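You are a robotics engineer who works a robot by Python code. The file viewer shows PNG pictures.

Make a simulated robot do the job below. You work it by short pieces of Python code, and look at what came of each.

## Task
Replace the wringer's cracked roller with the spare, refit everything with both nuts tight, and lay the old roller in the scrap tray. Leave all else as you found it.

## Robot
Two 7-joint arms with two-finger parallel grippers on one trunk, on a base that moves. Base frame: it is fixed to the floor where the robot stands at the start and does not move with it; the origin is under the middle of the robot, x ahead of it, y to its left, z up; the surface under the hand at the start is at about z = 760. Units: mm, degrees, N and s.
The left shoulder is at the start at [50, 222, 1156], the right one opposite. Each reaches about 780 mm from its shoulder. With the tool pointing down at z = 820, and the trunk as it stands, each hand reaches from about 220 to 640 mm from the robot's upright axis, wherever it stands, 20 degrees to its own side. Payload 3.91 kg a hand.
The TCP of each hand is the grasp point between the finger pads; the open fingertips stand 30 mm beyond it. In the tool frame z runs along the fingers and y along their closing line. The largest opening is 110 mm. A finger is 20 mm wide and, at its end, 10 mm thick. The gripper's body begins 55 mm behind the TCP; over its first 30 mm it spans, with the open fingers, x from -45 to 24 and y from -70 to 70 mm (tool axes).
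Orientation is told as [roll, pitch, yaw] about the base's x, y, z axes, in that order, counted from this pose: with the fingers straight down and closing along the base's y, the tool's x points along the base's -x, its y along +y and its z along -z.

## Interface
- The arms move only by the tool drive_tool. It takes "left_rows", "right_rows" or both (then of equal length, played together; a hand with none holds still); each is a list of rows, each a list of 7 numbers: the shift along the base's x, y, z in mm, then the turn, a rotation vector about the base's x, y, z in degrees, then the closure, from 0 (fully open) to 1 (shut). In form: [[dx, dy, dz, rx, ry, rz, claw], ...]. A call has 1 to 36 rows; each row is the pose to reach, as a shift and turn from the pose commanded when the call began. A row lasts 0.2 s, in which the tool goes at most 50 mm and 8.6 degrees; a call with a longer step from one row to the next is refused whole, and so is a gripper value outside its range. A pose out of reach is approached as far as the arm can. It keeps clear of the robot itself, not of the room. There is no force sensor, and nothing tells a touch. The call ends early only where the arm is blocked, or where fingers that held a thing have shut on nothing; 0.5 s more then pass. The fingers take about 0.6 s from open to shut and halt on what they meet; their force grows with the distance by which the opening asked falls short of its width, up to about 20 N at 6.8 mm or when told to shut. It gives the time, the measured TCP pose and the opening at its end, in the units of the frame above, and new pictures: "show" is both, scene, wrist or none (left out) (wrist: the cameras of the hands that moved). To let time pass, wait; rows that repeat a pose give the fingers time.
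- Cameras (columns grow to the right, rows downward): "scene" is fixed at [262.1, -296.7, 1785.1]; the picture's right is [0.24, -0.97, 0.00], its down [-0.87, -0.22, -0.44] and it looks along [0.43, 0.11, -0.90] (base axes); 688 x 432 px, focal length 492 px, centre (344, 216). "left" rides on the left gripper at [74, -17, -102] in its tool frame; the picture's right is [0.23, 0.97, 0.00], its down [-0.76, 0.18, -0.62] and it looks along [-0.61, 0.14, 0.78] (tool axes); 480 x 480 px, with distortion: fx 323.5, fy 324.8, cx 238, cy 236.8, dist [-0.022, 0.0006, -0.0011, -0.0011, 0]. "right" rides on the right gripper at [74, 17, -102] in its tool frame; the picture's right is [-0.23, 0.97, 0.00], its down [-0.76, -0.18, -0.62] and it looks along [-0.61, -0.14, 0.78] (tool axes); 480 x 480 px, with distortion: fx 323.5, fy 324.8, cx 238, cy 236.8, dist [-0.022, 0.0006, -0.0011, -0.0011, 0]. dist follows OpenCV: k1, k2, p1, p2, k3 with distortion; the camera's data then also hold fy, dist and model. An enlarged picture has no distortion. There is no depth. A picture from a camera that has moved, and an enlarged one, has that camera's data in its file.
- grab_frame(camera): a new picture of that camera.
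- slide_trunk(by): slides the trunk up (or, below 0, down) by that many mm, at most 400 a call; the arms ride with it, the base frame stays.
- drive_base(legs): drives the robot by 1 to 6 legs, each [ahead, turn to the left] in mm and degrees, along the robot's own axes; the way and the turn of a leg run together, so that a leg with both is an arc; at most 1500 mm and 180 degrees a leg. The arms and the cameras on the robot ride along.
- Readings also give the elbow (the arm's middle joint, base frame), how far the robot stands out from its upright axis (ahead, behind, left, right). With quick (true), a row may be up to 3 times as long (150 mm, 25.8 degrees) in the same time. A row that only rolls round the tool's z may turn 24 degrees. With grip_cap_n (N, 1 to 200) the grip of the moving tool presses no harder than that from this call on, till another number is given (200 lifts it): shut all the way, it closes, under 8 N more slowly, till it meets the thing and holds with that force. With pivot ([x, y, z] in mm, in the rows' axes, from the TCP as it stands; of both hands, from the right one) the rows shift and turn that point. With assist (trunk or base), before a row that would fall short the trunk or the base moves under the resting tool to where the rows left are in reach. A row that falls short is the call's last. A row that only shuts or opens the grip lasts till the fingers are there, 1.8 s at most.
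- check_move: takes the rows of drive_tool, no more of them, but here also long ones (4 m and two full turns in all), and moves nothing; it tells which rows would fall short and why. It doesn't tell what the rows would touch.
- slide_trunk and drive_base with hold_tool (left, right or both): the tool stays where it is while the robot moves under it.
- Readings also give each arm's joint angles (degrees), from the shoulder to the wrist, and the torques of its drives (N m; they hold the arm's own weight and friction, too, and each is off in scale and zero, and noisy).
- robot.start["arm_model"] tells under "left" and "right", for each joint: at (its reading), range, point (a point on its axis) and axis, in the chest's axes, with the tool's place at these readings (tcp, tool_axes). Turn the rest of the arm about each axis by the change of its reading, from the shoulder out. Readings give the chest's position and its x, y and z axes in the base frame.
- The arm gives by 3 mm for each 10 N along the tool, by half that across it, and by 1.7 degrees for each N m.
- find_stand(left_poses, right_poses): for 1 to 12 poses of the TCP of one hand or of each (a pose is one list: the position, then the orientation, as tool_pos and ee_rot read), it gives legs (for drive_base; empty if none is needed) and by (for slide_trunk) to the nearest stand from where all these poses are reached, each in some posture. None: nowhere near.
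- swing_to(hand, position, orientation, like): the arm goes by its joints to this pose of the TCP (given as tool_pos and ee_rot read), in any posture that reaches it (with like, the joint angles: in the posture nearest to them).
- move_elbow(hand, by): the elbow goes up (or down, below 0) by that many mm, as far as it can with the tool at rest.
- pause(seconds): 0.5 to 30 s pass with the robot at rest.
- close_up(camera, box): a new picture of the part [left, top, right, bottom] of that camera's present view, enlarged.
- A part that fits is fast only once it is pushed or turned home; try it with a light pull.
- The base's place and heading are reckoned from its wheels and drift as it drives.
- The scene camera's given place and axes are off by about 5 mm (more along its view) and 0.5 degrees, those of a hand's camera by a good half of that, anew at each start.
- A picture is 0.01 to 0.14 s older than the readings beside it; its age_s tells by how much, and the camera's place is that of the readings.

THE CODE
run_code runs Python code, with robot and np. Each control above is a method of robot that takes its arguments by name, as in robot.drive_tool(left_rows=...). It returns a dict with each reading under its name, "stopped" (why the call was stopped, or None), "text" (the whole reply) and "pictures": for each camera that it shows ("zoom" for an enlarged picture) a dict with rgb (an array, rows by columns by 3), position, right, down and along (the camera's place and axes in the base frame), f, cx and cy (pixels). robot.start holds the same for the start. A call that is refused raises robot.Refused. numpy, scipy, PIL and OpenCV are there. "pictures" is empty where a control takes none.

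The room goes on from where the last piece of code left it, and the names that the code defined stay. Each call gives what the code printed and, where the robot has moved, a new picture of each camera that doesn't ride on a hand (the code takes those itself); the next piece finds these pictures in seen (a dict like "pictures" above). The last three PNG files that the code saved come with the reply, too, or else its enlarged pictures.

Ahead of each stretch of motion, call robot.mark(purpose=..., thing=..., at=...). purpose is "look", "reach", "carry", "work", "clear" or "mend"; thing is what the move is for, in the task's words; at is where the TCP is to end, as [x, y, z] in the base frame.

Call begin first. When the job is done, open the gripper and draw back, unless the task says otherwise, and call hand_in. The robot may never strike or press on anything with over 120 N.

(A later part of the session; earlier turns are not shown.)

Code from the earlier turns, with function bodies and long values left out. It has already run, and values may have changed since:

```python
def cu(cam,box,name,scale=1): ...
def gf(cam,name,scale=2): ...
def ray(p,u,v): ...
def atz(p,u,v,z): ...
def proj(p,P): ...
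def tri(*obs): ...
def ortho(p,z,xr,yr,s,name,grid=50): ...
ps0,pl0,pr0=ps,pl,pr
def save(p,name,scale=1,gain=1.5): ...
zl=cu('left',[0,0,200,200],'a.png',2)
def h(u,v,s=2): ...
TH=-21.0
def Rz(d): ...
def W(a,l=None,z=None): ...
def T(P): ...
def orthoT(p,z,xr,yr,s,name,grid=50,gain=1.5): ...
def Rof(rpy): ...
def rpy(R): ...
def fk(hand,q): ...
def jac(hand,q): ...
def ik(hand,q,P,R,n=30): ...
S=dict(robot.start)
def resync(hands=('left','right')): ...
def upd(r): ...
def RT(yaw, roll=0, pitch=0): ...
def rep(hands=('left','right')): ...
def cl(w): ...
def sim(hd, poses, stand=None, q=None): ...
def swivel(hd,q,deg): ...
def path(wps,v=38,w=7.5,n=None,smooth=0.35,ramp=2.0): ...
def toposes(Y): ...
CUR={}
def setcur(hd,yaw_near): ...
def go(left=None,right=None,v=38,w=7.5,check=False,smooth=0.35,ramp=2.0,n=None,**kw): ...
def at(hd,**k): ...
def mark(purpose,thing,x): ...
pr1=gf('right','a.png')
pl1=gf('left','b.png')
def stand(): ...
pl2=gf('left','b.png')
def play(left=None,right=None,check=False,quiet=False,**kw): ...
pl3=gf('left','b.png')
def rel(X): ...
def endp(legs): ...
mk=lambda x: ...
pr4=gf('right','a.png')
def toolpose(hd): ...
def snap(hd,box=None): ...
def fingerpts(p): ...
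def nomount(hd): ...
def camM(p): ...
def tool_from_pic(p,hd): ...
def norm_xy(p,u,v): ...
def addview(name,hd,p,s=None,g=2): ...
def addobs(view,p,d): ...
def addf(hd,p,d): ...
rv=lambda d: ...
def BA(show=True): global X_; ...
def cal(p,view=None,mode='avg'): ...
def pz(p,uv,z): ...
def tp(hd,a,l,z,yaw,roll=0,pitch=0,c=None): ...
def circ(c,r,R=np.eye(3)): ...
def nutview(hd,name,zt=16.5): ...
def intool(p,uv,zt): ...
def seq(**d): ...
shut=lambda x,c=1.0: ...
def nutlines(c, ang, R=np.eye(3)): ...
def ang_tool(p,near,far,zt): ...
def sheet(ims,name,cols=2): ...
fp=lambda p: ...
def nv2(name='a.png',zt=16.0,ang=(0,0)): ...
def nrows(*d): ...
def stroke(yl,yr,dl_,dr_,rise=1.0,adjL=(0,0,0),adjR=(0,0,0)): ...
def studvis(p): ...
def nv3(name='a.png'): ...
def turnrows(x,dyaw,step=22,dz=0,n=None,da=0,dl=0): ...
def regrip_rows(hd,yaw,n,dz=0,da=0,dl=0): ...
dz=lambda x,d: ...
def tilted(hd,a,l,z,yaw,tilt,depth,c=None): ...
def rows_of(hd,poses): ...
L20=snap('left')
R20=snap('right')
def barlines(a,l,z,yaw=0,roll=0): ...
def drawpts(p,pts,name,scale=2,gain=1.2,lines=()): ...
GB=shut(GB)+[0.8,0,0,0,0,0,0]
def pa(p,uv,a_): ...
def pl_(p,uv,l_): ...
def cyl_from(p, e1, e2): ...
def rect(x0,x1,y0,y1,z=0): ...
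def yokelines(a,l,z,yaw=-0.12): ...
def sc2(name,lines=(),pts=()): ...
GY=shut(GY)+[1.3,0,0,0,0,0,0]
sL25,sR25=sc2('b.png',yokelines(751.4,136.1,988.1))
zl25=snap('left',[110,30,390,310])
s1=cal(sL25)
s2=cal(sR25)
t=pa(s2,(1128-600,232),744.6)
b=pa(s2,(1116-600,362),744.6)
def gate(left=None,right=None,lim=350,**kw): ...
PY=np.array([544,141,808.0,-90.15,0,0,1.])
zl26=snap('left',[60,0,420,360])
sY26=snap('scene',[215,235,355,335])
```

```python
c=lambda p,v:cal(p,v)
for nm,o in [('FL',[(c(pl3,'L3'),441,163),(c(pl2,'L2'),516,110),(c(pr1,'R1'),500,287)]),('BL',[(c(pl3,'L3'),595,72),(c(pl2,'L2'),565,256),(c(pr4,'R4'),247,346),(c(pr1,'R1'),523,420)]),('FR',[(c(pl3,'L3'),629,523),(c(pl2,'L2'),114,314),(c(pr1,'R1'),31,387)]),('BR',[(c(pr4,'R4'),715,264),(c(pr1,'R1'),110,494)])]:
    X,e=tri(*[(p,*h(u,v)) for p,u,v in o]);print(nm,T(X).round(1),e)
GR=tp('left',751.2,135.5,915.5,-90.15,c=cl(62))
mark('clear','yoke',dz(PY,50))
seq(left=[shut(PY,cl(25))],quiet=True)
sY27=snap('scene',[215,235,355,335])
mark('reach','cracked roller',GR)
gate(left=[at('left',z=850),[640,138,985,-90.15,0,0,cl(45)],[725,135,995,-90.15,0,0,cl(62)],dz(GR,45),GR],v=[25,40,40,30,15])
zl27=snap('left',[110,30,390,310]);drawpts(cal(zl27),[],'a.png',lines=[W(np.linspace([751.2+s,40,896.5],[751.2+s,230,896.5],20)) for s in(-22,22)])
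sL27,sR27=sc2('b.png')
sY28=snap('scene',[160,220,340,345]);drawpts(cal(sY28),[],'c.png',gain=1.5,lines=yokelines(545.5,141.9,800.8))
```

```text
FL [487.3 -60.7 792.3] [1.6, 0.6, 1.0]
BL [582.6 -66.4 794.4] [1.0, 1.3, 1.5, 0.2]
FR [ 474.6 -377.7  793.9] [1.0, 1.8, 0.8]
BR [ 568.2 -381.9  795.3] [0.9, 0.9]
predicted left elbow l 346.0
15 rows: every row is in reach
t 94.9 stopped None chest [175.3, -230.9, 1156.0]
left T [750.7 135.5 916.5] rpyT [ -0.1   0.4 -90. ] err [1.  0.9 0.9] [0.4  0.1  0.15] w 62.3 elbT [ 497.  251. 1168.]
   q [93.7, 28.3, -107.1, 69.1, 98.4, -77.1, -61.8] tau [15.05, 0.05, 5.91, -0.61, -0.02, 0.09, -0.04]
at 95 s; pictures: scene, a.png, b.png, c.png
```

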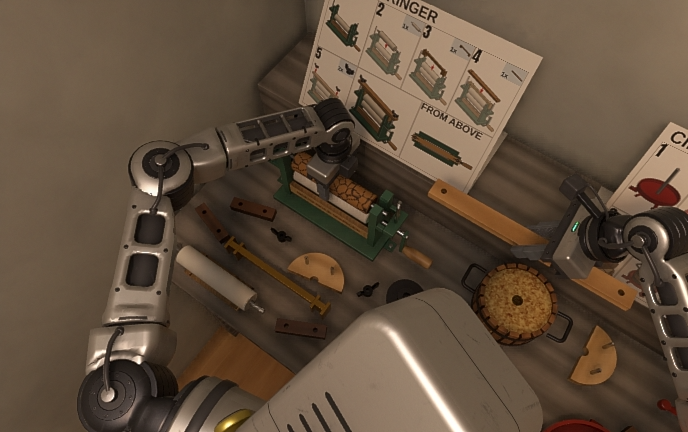

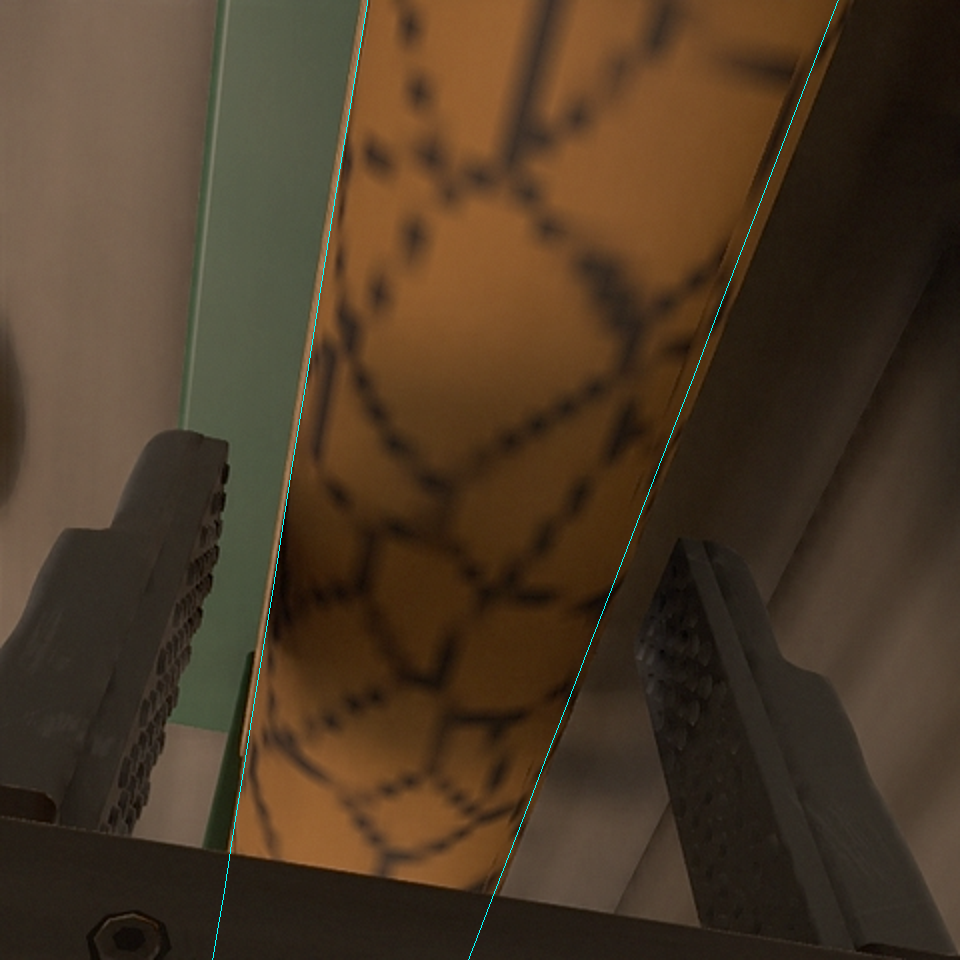

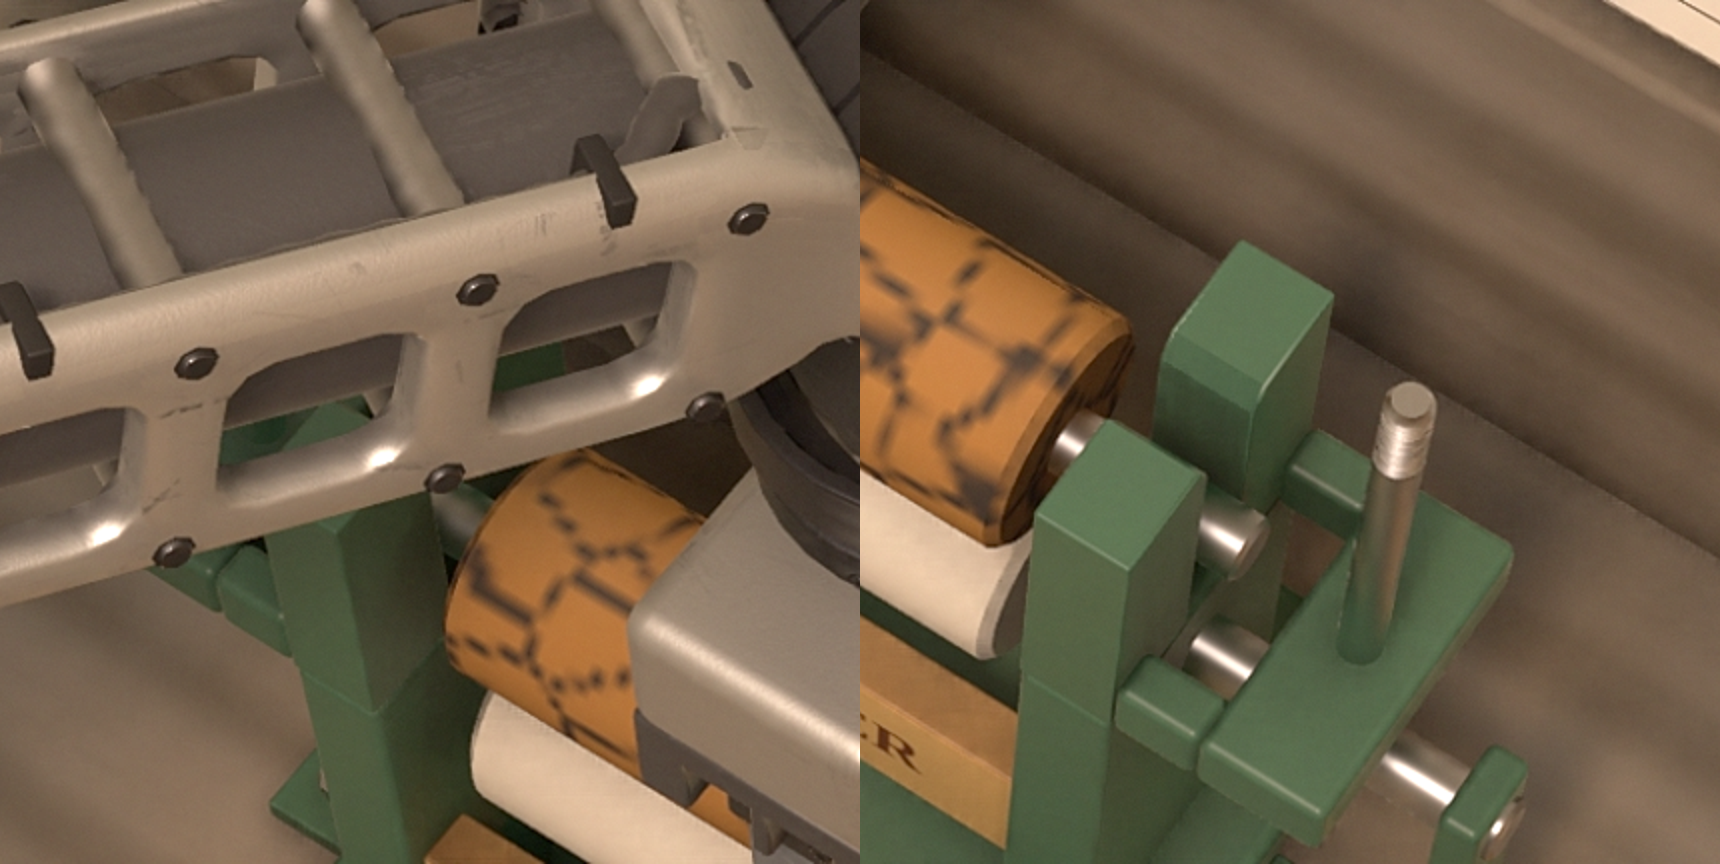

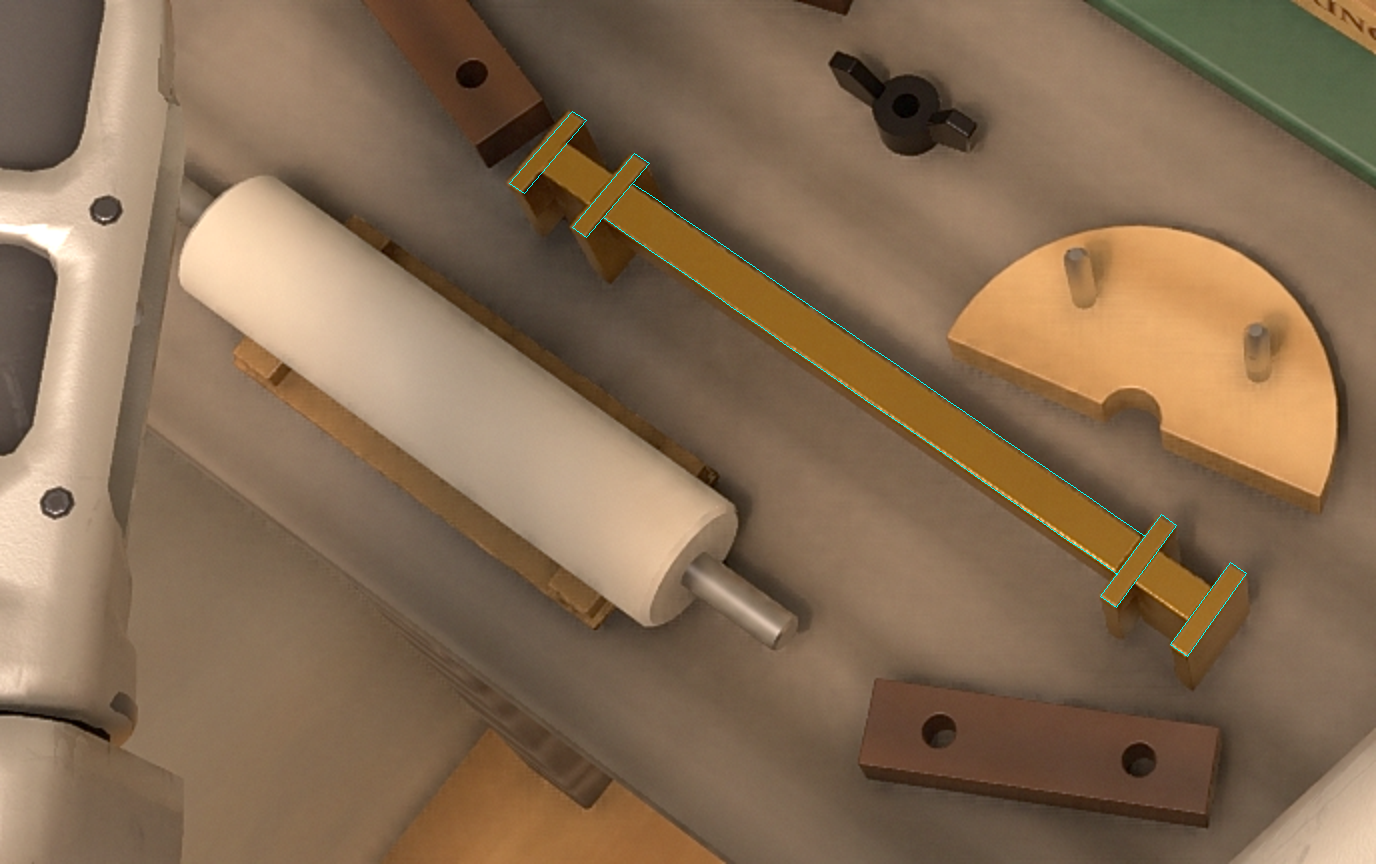

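```python
GR=shut(GR); seq(left=[GR])
assert 40<S['left_width']<47
PT=tp('left',528,-220.5,802.5,-92.5,c=1.0)
mark('carry','cracked roller',PT)
gate(left=[dz(GR,60)+[0.3,0,0,0,0,0,0],at('left',a=680,z=985),at('left',a=600,l=0,z=970),dz(PT,85)+[0,15,0,0,0,0,0],dz(PT,55)],v=[10,28,38,38,20])
L28=snap('left')
TRAY=[W(np.concatenate([np.linspace(p,q,15) for p,q in zip(c4,np.roll(c4,-1,0))])) for c4 in [np.array([[487.3,-61,794],[582.6,-66,794],[568.2,-382,794],[474.6,-378,794]])]]
drawpts(cal(L28),[],'a.png',lines=TRAY)
sL28,sR28=sc2('b.png')
```

```text
t 95.9 stopped None chest [175.2, -230.8, 1156.0]
left T [750.3 135.6 916.6] rpyT [ -0.2   0.4 -90.1] err [0.6 1.  1. ] [0.4  0.2  0.05] w 43.5 elbT [ 495.  250. 1169.]
   q [93.7, 28.3, -107.0, 69.1, 98.5, -77.2, -61.8] tau [15.33, 0.04, 6.2, -0.72, 0.01, 0.1, 0.0]
predicted left elbow l 296.0
23 rows: every row is in reach
t 101.0 stopped None chest [175.8, -230.3, 1157.6]
left T [ 525.7 -220.3  856.6] rpyT [  0.1   0.2 -92.5] err [-0.8  1.1 -1. ] [ 0.2  -0.11 -0.  ] w 43.5 elbT [ 552.   47. 1148.]
   q [89.5, -12.7, -110.7, 97.0, 86.7, -69.8, 6.8] tau [10.8, 0.26, 7.5, 0.01, -0.02, 0.06, -0.08]
at 101 s; pictures: scene, a.png, b.png
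```

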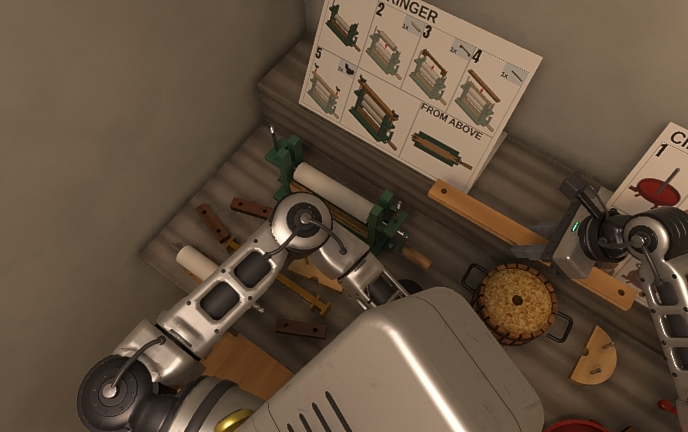

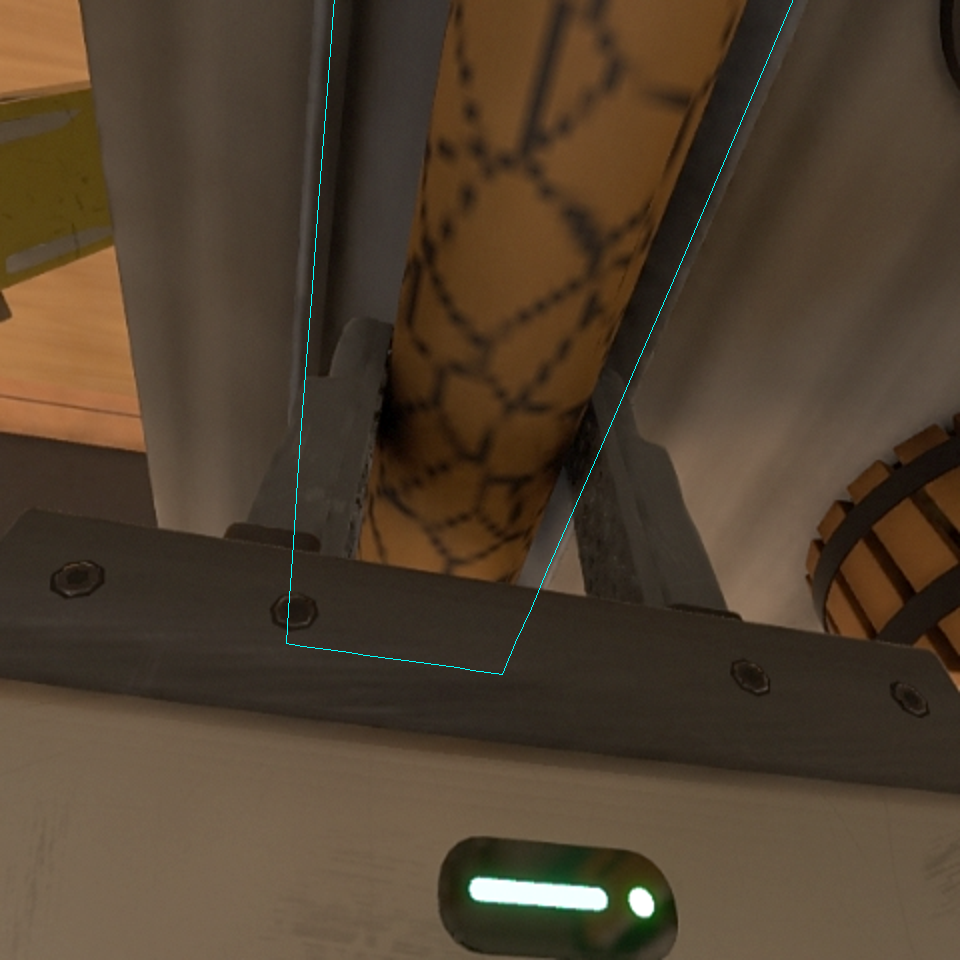

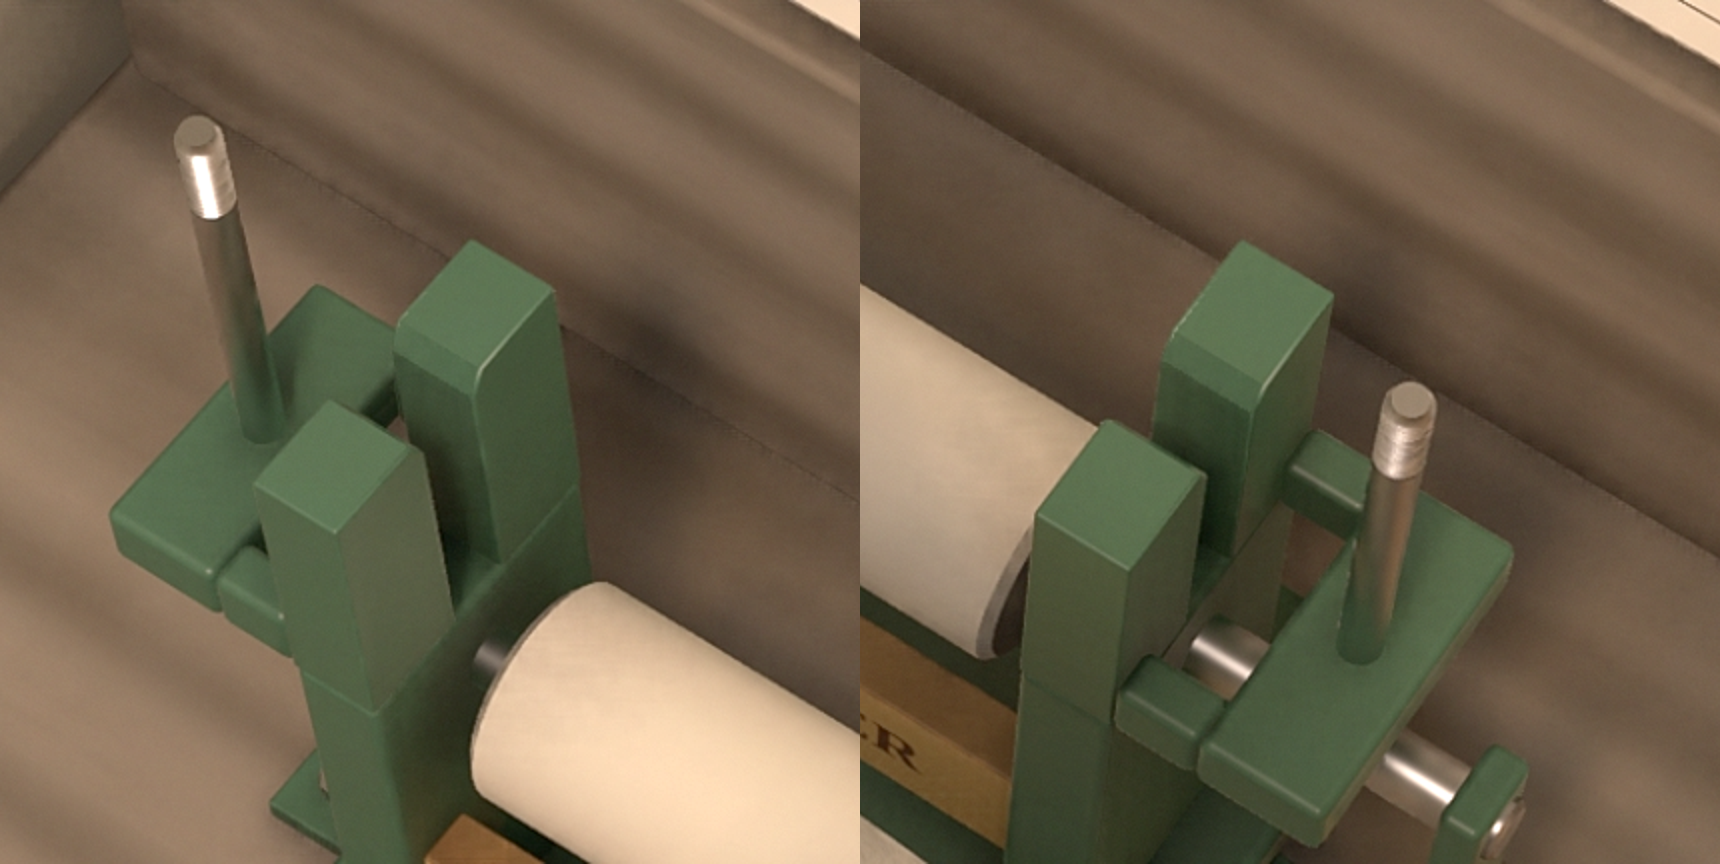

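```python
PT=PT+[1,0,-0.5,0,0,0,0]
gate(left=[dz(PT,12),PT],v=[18,6])
L29=snap('left');drawpts(cal(L29),[],'a.png',lines=TRAY)
S28=cal(sY28);S26=cal(sY26)
e1,r1=tri((S26,*h(509,661)),(cal(zl,'L0'),*h(390,141)),(cal(pl1,'L1'),*h(189,136)),(cal(zl26),*h(52,566)),(cal(L20),*h(43,359)),(cal(R20),*h(77,470)))
e2,r2=tri((cal(ps0),*h(344,490)),(cal(pl0,'L0'),*h(519,295)),(cal(pl1,'L1'),*h(566,272)))
print(T(e1),r1,T(e2),r2,np.linalg.norm(e1-e2))
def rollines(a,l,z,yaw=0):
    Q=rv([90,0,0]);L=[circ([0,s*y,0],r,Q) for s in(1,-1) for y,r in((94,22),(96,20),(96,6),(130,6))]
    return [W(x@Rz(yaw).T+[a,l,z]) for x in L]
sp=(T(e1)[0],T(e1)[1]+130,T(e1)[2])
drawpts(S28,[],'b.png',gain=1.5,lines=rollines(*sp))
sheet([drawpts(p,[],None,2,1.2,rollines(*sp)) for p in (cal(pl1,'L1'),cal(zl26))],'c.png')
```

```text
predicted left elbow l 48.0
7 rows: every row is in reach
t 102.8 stopped None chest [176.1, -230.2, 1155.4]
left T [ 530.8 -221.4  803. ] rpyT [  0.1   0.3 -92.5] err [3.3 0.  0.9] [ 0.3  -0.11 -0.  ] w 43.5 elbT [ 543.   45. 1106.]
   q [81.5, -13.6, -114.9, 91.7, 80.2, -67.8, 5.5] tau [10.74, -0.55, 7.17, 0.78, 0.04, 0.1, -0.01]
[470.72682586 116.74774265 784.2       ] [0.5, 0.7, 1.2, 0.7, 1.5, 0.9] [472.80878884 379.76322781 780.2       ] [0.8, 0.3, 1.0] 263.05413891440674
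at 103 s; pictures: scene, a.png, b.png, c.png
```

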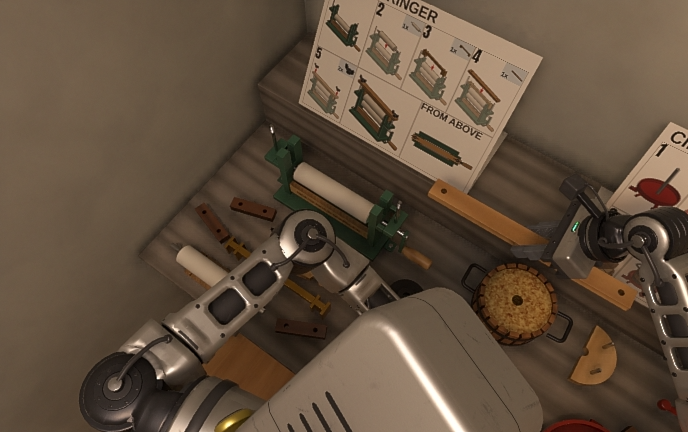

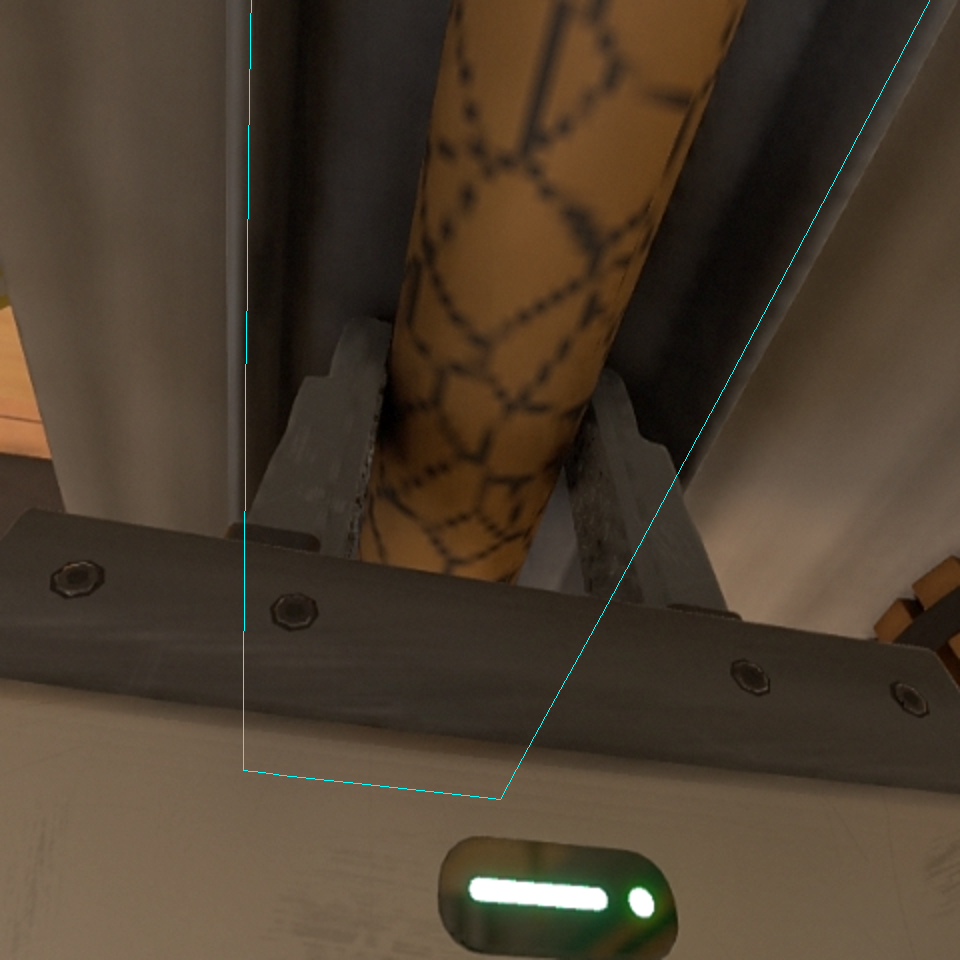

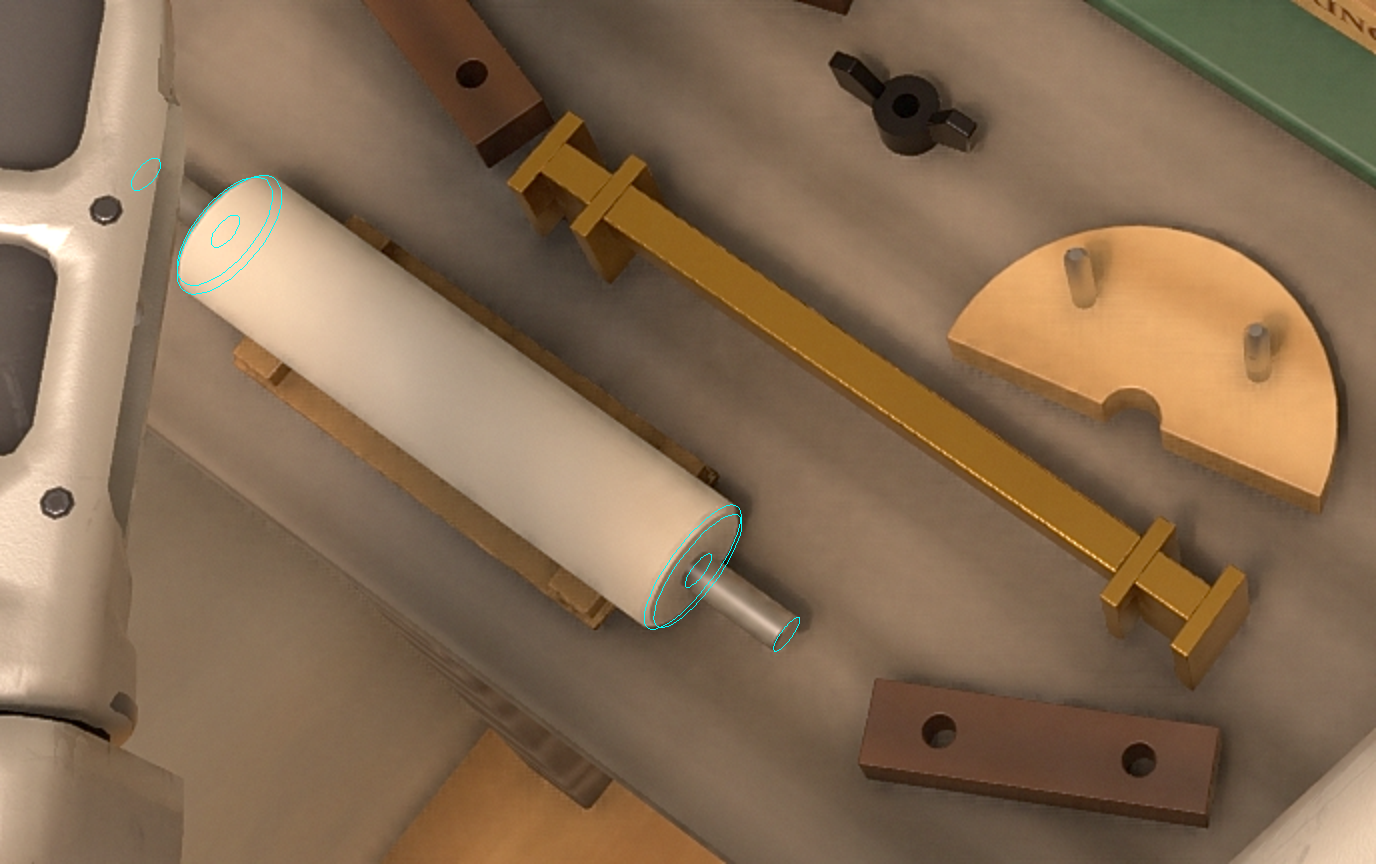

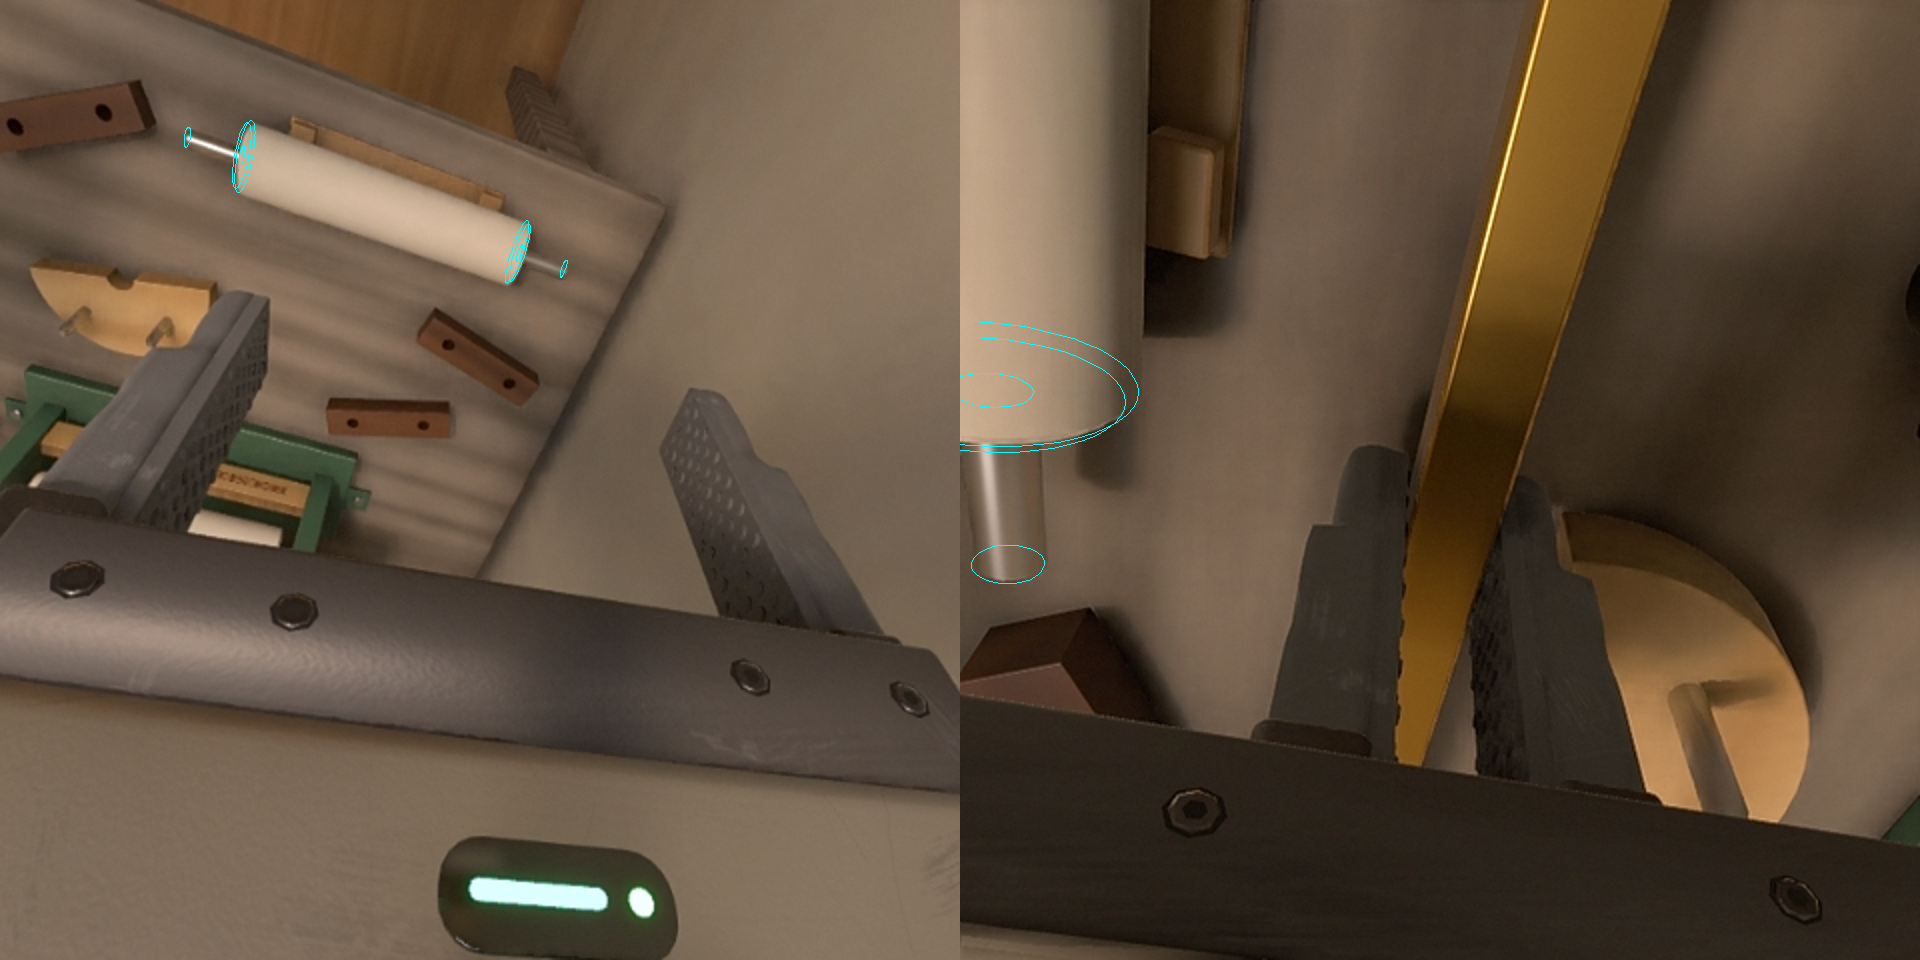

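```python
SP=np.array([471.3,247.5,784.2])
for tilt in(0,20,30):
  for mid in ([520,20,855],[515,90,855]):
    G=tilted('left',*SP,-90.1,tilt,15,cl(60)); M=np.array([*mid,-90.1,tilt*0.8,0,cl(60)])
    o=sim('left',toposes(path([CUR['left'],at('left',z=855),M])));q=o[-1][0]
    for sw in(0,-35,-55):
        q2=swivel('left',q,sw) if sw else q
        o2=sim('left',toposes([M])+toposes(path([M,dz(G,50),G])),q=q2)
        U=tilted('left',751.5,136,896.5,-90.1,tilt,15,1)
        o3=sim('left',toposes(path([G,dz(G,55),np.r_[600,160,900,U[3:]],np.r_[680,U[1],985,U[3:]],dz(U,60),U])),q=o2[-1][0])
        print(tilt,mid,sw,'pre',max(x[2][1] for x in o),o2[0][2],o2[0][0][5],'max',max(x[2][1] for x in o2),o2[-1][2],o2[-1][0],'back',max(x[2][1] for x in o3),max(abs(x[0][5]) for x in o3),o3[-1][2])
```

```text
0 [520, 20, 855] 0 pre 275.0 [ 474.  275. 1172.] -65.0 max 374.0 [ 271.  374. 1156.] [ 102.   78. -141.  121.   70.  -56.  -53.] back 374.0 77.0 [ 497.  243. 1190.]
0 [520, 20, 855] -35 pre 275.0 [ 419.  290. 1031.] -95.0 max 373.0 [ 243.  372. 1118.] [ 49.  82. -83. 121.  67. -65. -57.] back 373.0 102.0 [ 486.  251. 1092.]
0 [520, 20, 855] -55 pre 275.0 [382. 258. 958.] -110.0 max 370.0 [ 229.  367. 1094.] [ 17.  80. -47. 121.  64. -70. -60.] back 370.0 115.0 [ 483.  232. 1048.]
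0 [515, 90, 855] 0 pre 325.0 [ 415.  325. 1179.] -63.0 max 374.0 [ 271.  374. 1156.] [ 102.   78. -141.  121.   70.  -56.  -53.] back 374.0 77.0 [ 497.  243. 1190.]
0 [515, 90, 855] -35 pre 325.0 [ 355.  330. 1037.] -93.0 max 372.0 [ 240.  371. 1112.] [ 39.  82. -72. 121.  66. -66. -58.] back 372.0 106.0 [ 485.  246. 1075.]
0 [515, 90, 855] -55 pre 325.0 [325. 291. 962.] -109.0 max 366.0 [ 218.  360. 1073.] [  2.  76. -30. 121.  63. -75. -62.] back 366.0 115.0 [ 483.  232. 1048.]
20 [520, 20, 855] 0 pre 216.0 [ 515.  216. 1185.] -76.0 max 363.0 [ 351.  357. 1168.] [ 101.   62. -147.  127.   52.  -68.  -23.] back 363.0 85.0 [ 520.  203. 1196.]
20 [520, 20, 855] -35 pre 216.0 [ 469.  252. 1047.] -106.0 max 370.0 [ 292.  367. 1102.] [  63.   72. -101.  127.   46.  -82.  -36.] back 370.0 108.0 [ 510.  223. 1115.]
20 [520, 20, 855] -55 pre 216.0 [ 445.  244. 1001.] -115.0 max 368.0 [ 278.  364. 1083.] [ 47.  73. -84. 127.  44. -86. -39.] back 368.0 115.0 [ 506.  219. 1090.]
20 [515, 90, 855] 0 pre 276.0 [ 471.  276. 1195.] -74.0 max 363.0 [ 351.  357. 1168.] [ 101.   62. -147.  127.   52.  -68.  -23.] back 363.0 85.0 [ 520.  203. 1196.]
20 [515, 90, 855] -35 pre 276.0 [ 413.  307. 1057.] -103.0 max 369.0 [ 288.  366. 1096.] [ 58.  73. -96. 127.  46. -83. -37.] back 369.0 111.0 [ 508.  222. 1105.]
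20 [515, 90, 855] -55 pre 276.0 [384. 292. 997.] -115.0 max 365.0 [ 267.  361. 1068.] [ 35.  72. -70. 127.  43. -88. -42.] back 365.0 115.0 [ 506.  219. 1090.]
30 [520, 20, 855] 0 pre 185.0 [ 529.  185. 1185.] -82.0 max 345.0 [ 395.  338. 1163.] [  97.   53. -147.  127.   49.  -77.  -12.] back 345.0 92.0 [ 530.  181. 1189.]
30 [520, 20, 855] -35 pre 185.0 [ 487.  229. 1051.] -111.0 max 363.0 [ 328.  358. 1094.] [  67.   65. -110.  127.   41.  -91.  -27.] back 363.0 112.0 [ 521.  202. 1121.]
30 [520, 20, 855] -55 pre 185.0 [ 479.  228. 1034.] -115.0 max 362.0 [ 320.  358. 1086.] [  62.   66. -104.  127.   40.  -93.  -29.] back 363.0 115.0 [ 519.  202. 1111.]
30 [515, 90, 855] 0 pre 246.0 [ 494.  246. 1198.] -79.0 max 345.0 [ 395.  338. 1163.] [  97.   53. -147.  127.   49.  -77.  -12.] back 345.0 92.0 [ 530.  181. 1189.]
30 [515, 90, 855] -35 pre 246.0 [ 440.  289. 1063.] -108.0 max 363.0 [ 323.  358. 1089.] [  64.   66. -107.  127.   40.  -92.  -28.] back 363.0 114.0 [ 520.  202. 1115.]
30 [515, 90, 855] -55 pre 246.0 [ 423.  286. 1029.] -115.0 max 361.0 [ 308.  357. 1071.] [ 53.  66. -94. 127.  37. -95. -32.] back 362.0 115.0 [ 519.  202. 1111.]
at 103 s; pictures: none, as the robot has not moved
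```

```python
S0=dict(S)
for up in(60,75):
    S['chest position']=list(np.array(S0['chest position'])+[0,0,up])
    for tilt in (0,12):
        G=tilted('left',*SP,-90.1,tilt,15,cl(60));U=tilted('left',751.5,136,896.5,-90.1,tilt,15,1)
        o=sim('left',toposes(path([at('left',dz=up),np.r_[490,150,860,G[3:]],dz(G,50),G])))
        o3=sim('left',toposes(path([G,dz(G,55),np.r_[600,160,900,U[3:]],np.r_[680,U[1],985,U[3:]],dz(U,60),U])),q=o[-1][0])
        print(up,tilt,max(x[2][1] for x in o),o[-1],max(x[2][1] for x in o3),o3[-1])
    print(sim('right',toposes(path([at('right',dz=up),dz(GB,34),GB])))[-1])
S.update(S0)
```

```text
60 0 371.0 (array([  95.,   67., -147.,  113.,   65.,  -42.,  -45.]), np.float64(0.0), array([ 325.,  365., 1209.])) 371.0 (array([  94.,   24., -122.,   66.,  107.,  -64.,  -64.]), np.float64(0.0), array([ 507.,  232., 1223.]))
60 12 362.0 (array([  92.,   61., -146.,  117.,   51.,  -53.,  -26.]), np.float64(0.0), array([ 358.,  355., 1204.])) 362.0 (array([  94.,   19., -123.,   67.,   96.,  -70.,  -54.]), np.float64(0.0), array([ 519.,  211., 1223.]))
(array([ 76., -14., -80.,  35., -90.,  59., -36.]), np.float64(0.0), array([ 592., -217., 1150.]))
75 0 369.0 (array([  91.,   65., -146.,  111.,   64.,  -39.,  -44.]), np.float64(0.0), array([ 336.,  362., 1217.])) 369.0 (array([  92.,   23., -122.,   64.,  106.,  -63.,  -64.]), np.float64(0.0), array([ 509.,  230., 1229.]))
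75 12 359.0 (array([  89.,   59., -146.,  114.,   50.,  -51.,  -24.]), np.float64(0.0), array([ 367.,  351., 1211.])) 359.0 (array([  92.,   18., -123.,   65.,   96.,  -68.,  -54.]), np.float64(0.0), array([ 520.,  208., 1229.]))
(array([ 74., -15., -80.,  33., -90.,  57., -37.]), np.float64(0.0), array([ 588., -213., 1158.]))
at 103 s; pictures: none, as the robot has not moved
```

```python
TL=25
GS=tilted('left',*SP,-90.15,TL,15,cl(60))
mark('clear','cracked roller',dz(PT,55))
seq(left=[shut(dz(PT,-0.8),cl(55))],quiet=True)
mark('reach','spare roller',GS)
gate(left=[at('left',z=855),[505,60,865,-90.15,20,0,cl(60)],GS+[0,-25,55,0,0,0,0]],v=[20,40,32],lim=365)
print(S['stands out'])
L30=snap('left');R30=snap('right')
def rollines(a,l,z,yaw=0):
    Q=rv([90,0,0]);L=[circ([0,s*y,0],r,Q) for s in(1,-1) for y,r in((93,22),(130,6))]+[np.linspace([s,-93,0],[s,93,0],20) for s in(-22,22)]
    return [W(x@Rz(yaw).T+[a,l,z]) for x in L]
drawpts(cal(L30),[],'a.png',lines=rollines(*SP,-0.1));drawpts(cal(R30),[],'b.png',lines=TRAY)
```

```text
predicted left elbow l 344.0
17 rows: every row is in reach
t 107.5 stopped None chest [176.0, -230.2, 1155.3]
left T [470.5 216.6 853.5] rpyT [ -0.2  25.1 -90.3] err [0.7 1.3 0.6] [ 0.1   0.12 -0.08] w 60.5 elbT [ 340.  361. 1150.]
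   q [92.7, 64.8, -126.2, 134.9, 54.8, -88.8, -24.0] tau [7.69, 0.3, 4.34, 1.86, -0.22, -0.41, -0.02]
[542.0, 293.0, 552.0, 518.0]
at 107 s; pictures: scene, a.png, b.png
```

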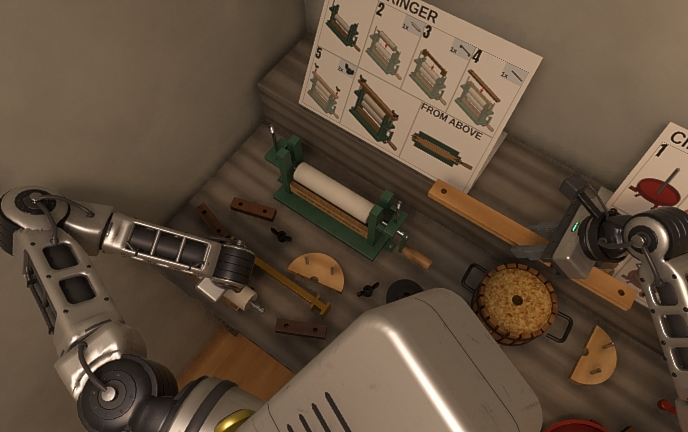

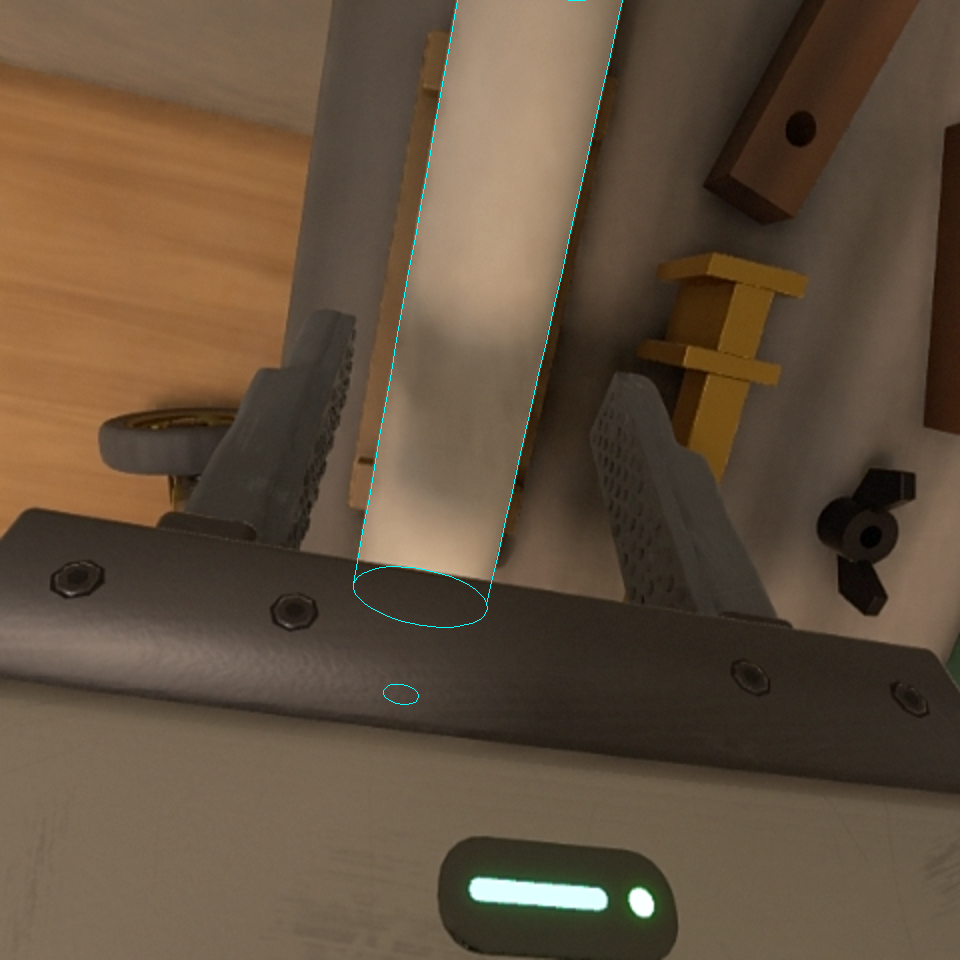

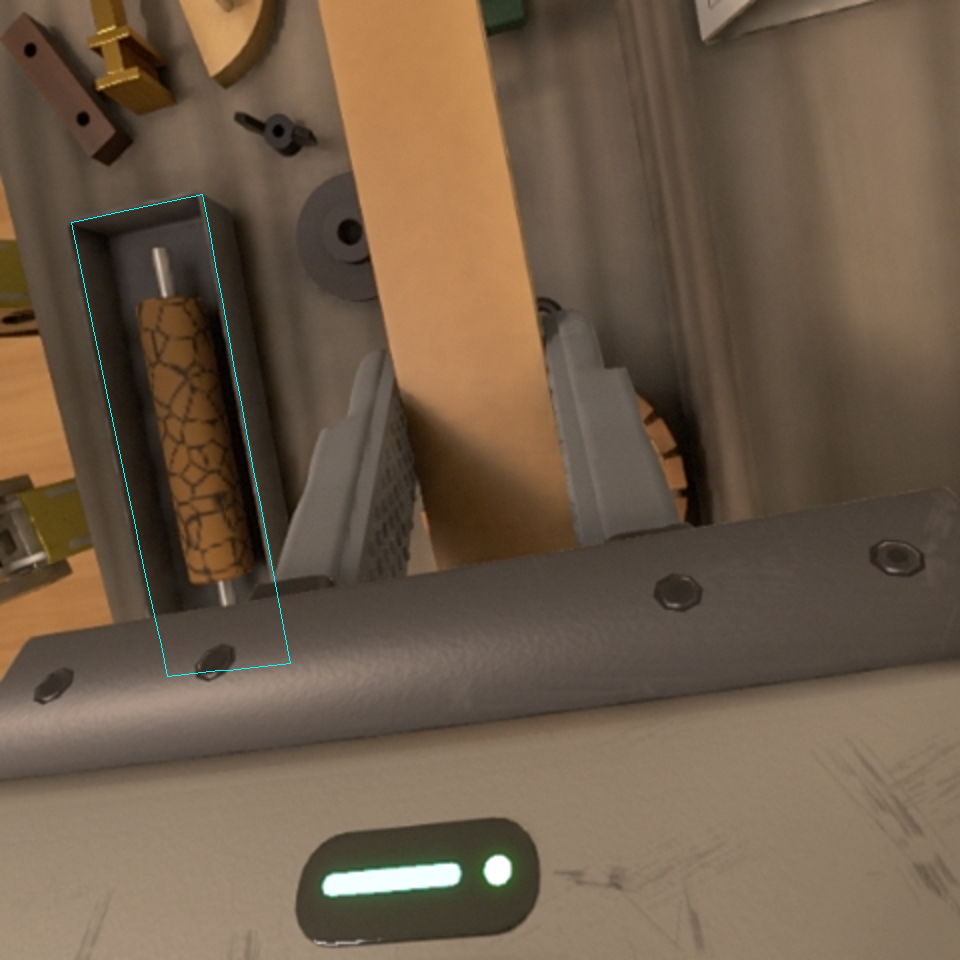

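```python
print('wall',[pz(cal(L30),q,0) for q in[(0,64),(310,135)]])
def worst(y):
    C=T(S['chest position']);A=Rz(-TH)@np.array(S['chest axes']).T;sh=C+A@[50,222,0];out=[]
    for x in y:
        wr=x[:3]-190*(Rz(-TH)@RT(*x[3:6])[:,2]);d=wr-sh;n=np.linalg.norm(d);t=(298.5**2-289**2+n*n)/(2*n);r=np.sqrt(298.5**2-t*t)
        out.append(sh[1]+d[1]/n*t+r*np.sqrt(1-(d[1]/n)**2))
    return np.round(out)
Y=list(path([CUR['left'],shut(GS,cl(56))],v=16));print(worst([CUR['left']]+Y))
assert worst(Y).max()<370
seq(left=Y+[shut(GS)]);print(S['stands out'])
zl31=snap('left',[110,0,420,310]);drawpts(cal(zl31),[],'a.png',lines=rollines(*SP,-0.1))
sS31=snap('scene',[165,230,285,330]);drawpts(cal(sS31),[],'b.png',gain=1.5,lines=rollines(*SP,-0.1))
```

```text
wall [array([-129.3,  444.1,    0. ]), array([270.7, 446.3,  -0. ])]
[364. 364. 364. 364. 364. 363. 363.]
t 109.9 stopped None chest [176.8, -231.5, 1157.4]
left T [471.2 240.9 799.1] rpyT [ -0.2  25.2 -90.3] err [1.4 0.6 1.2] [ 0.2   0.12 -0.08] w 43.5 elbT [ 338.  362. 1123.]
   q [82.1, 65.5, -125.5, 126.5, 46.2, -81.6, -26.3] tau [7.42, 0.73, 4.42, 2.13, -0.22, -0.67, 0.12]
[542.0, 293.0, 556.0, 518.0]
at 110 s; pictures: scene, a.png, b.png
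```

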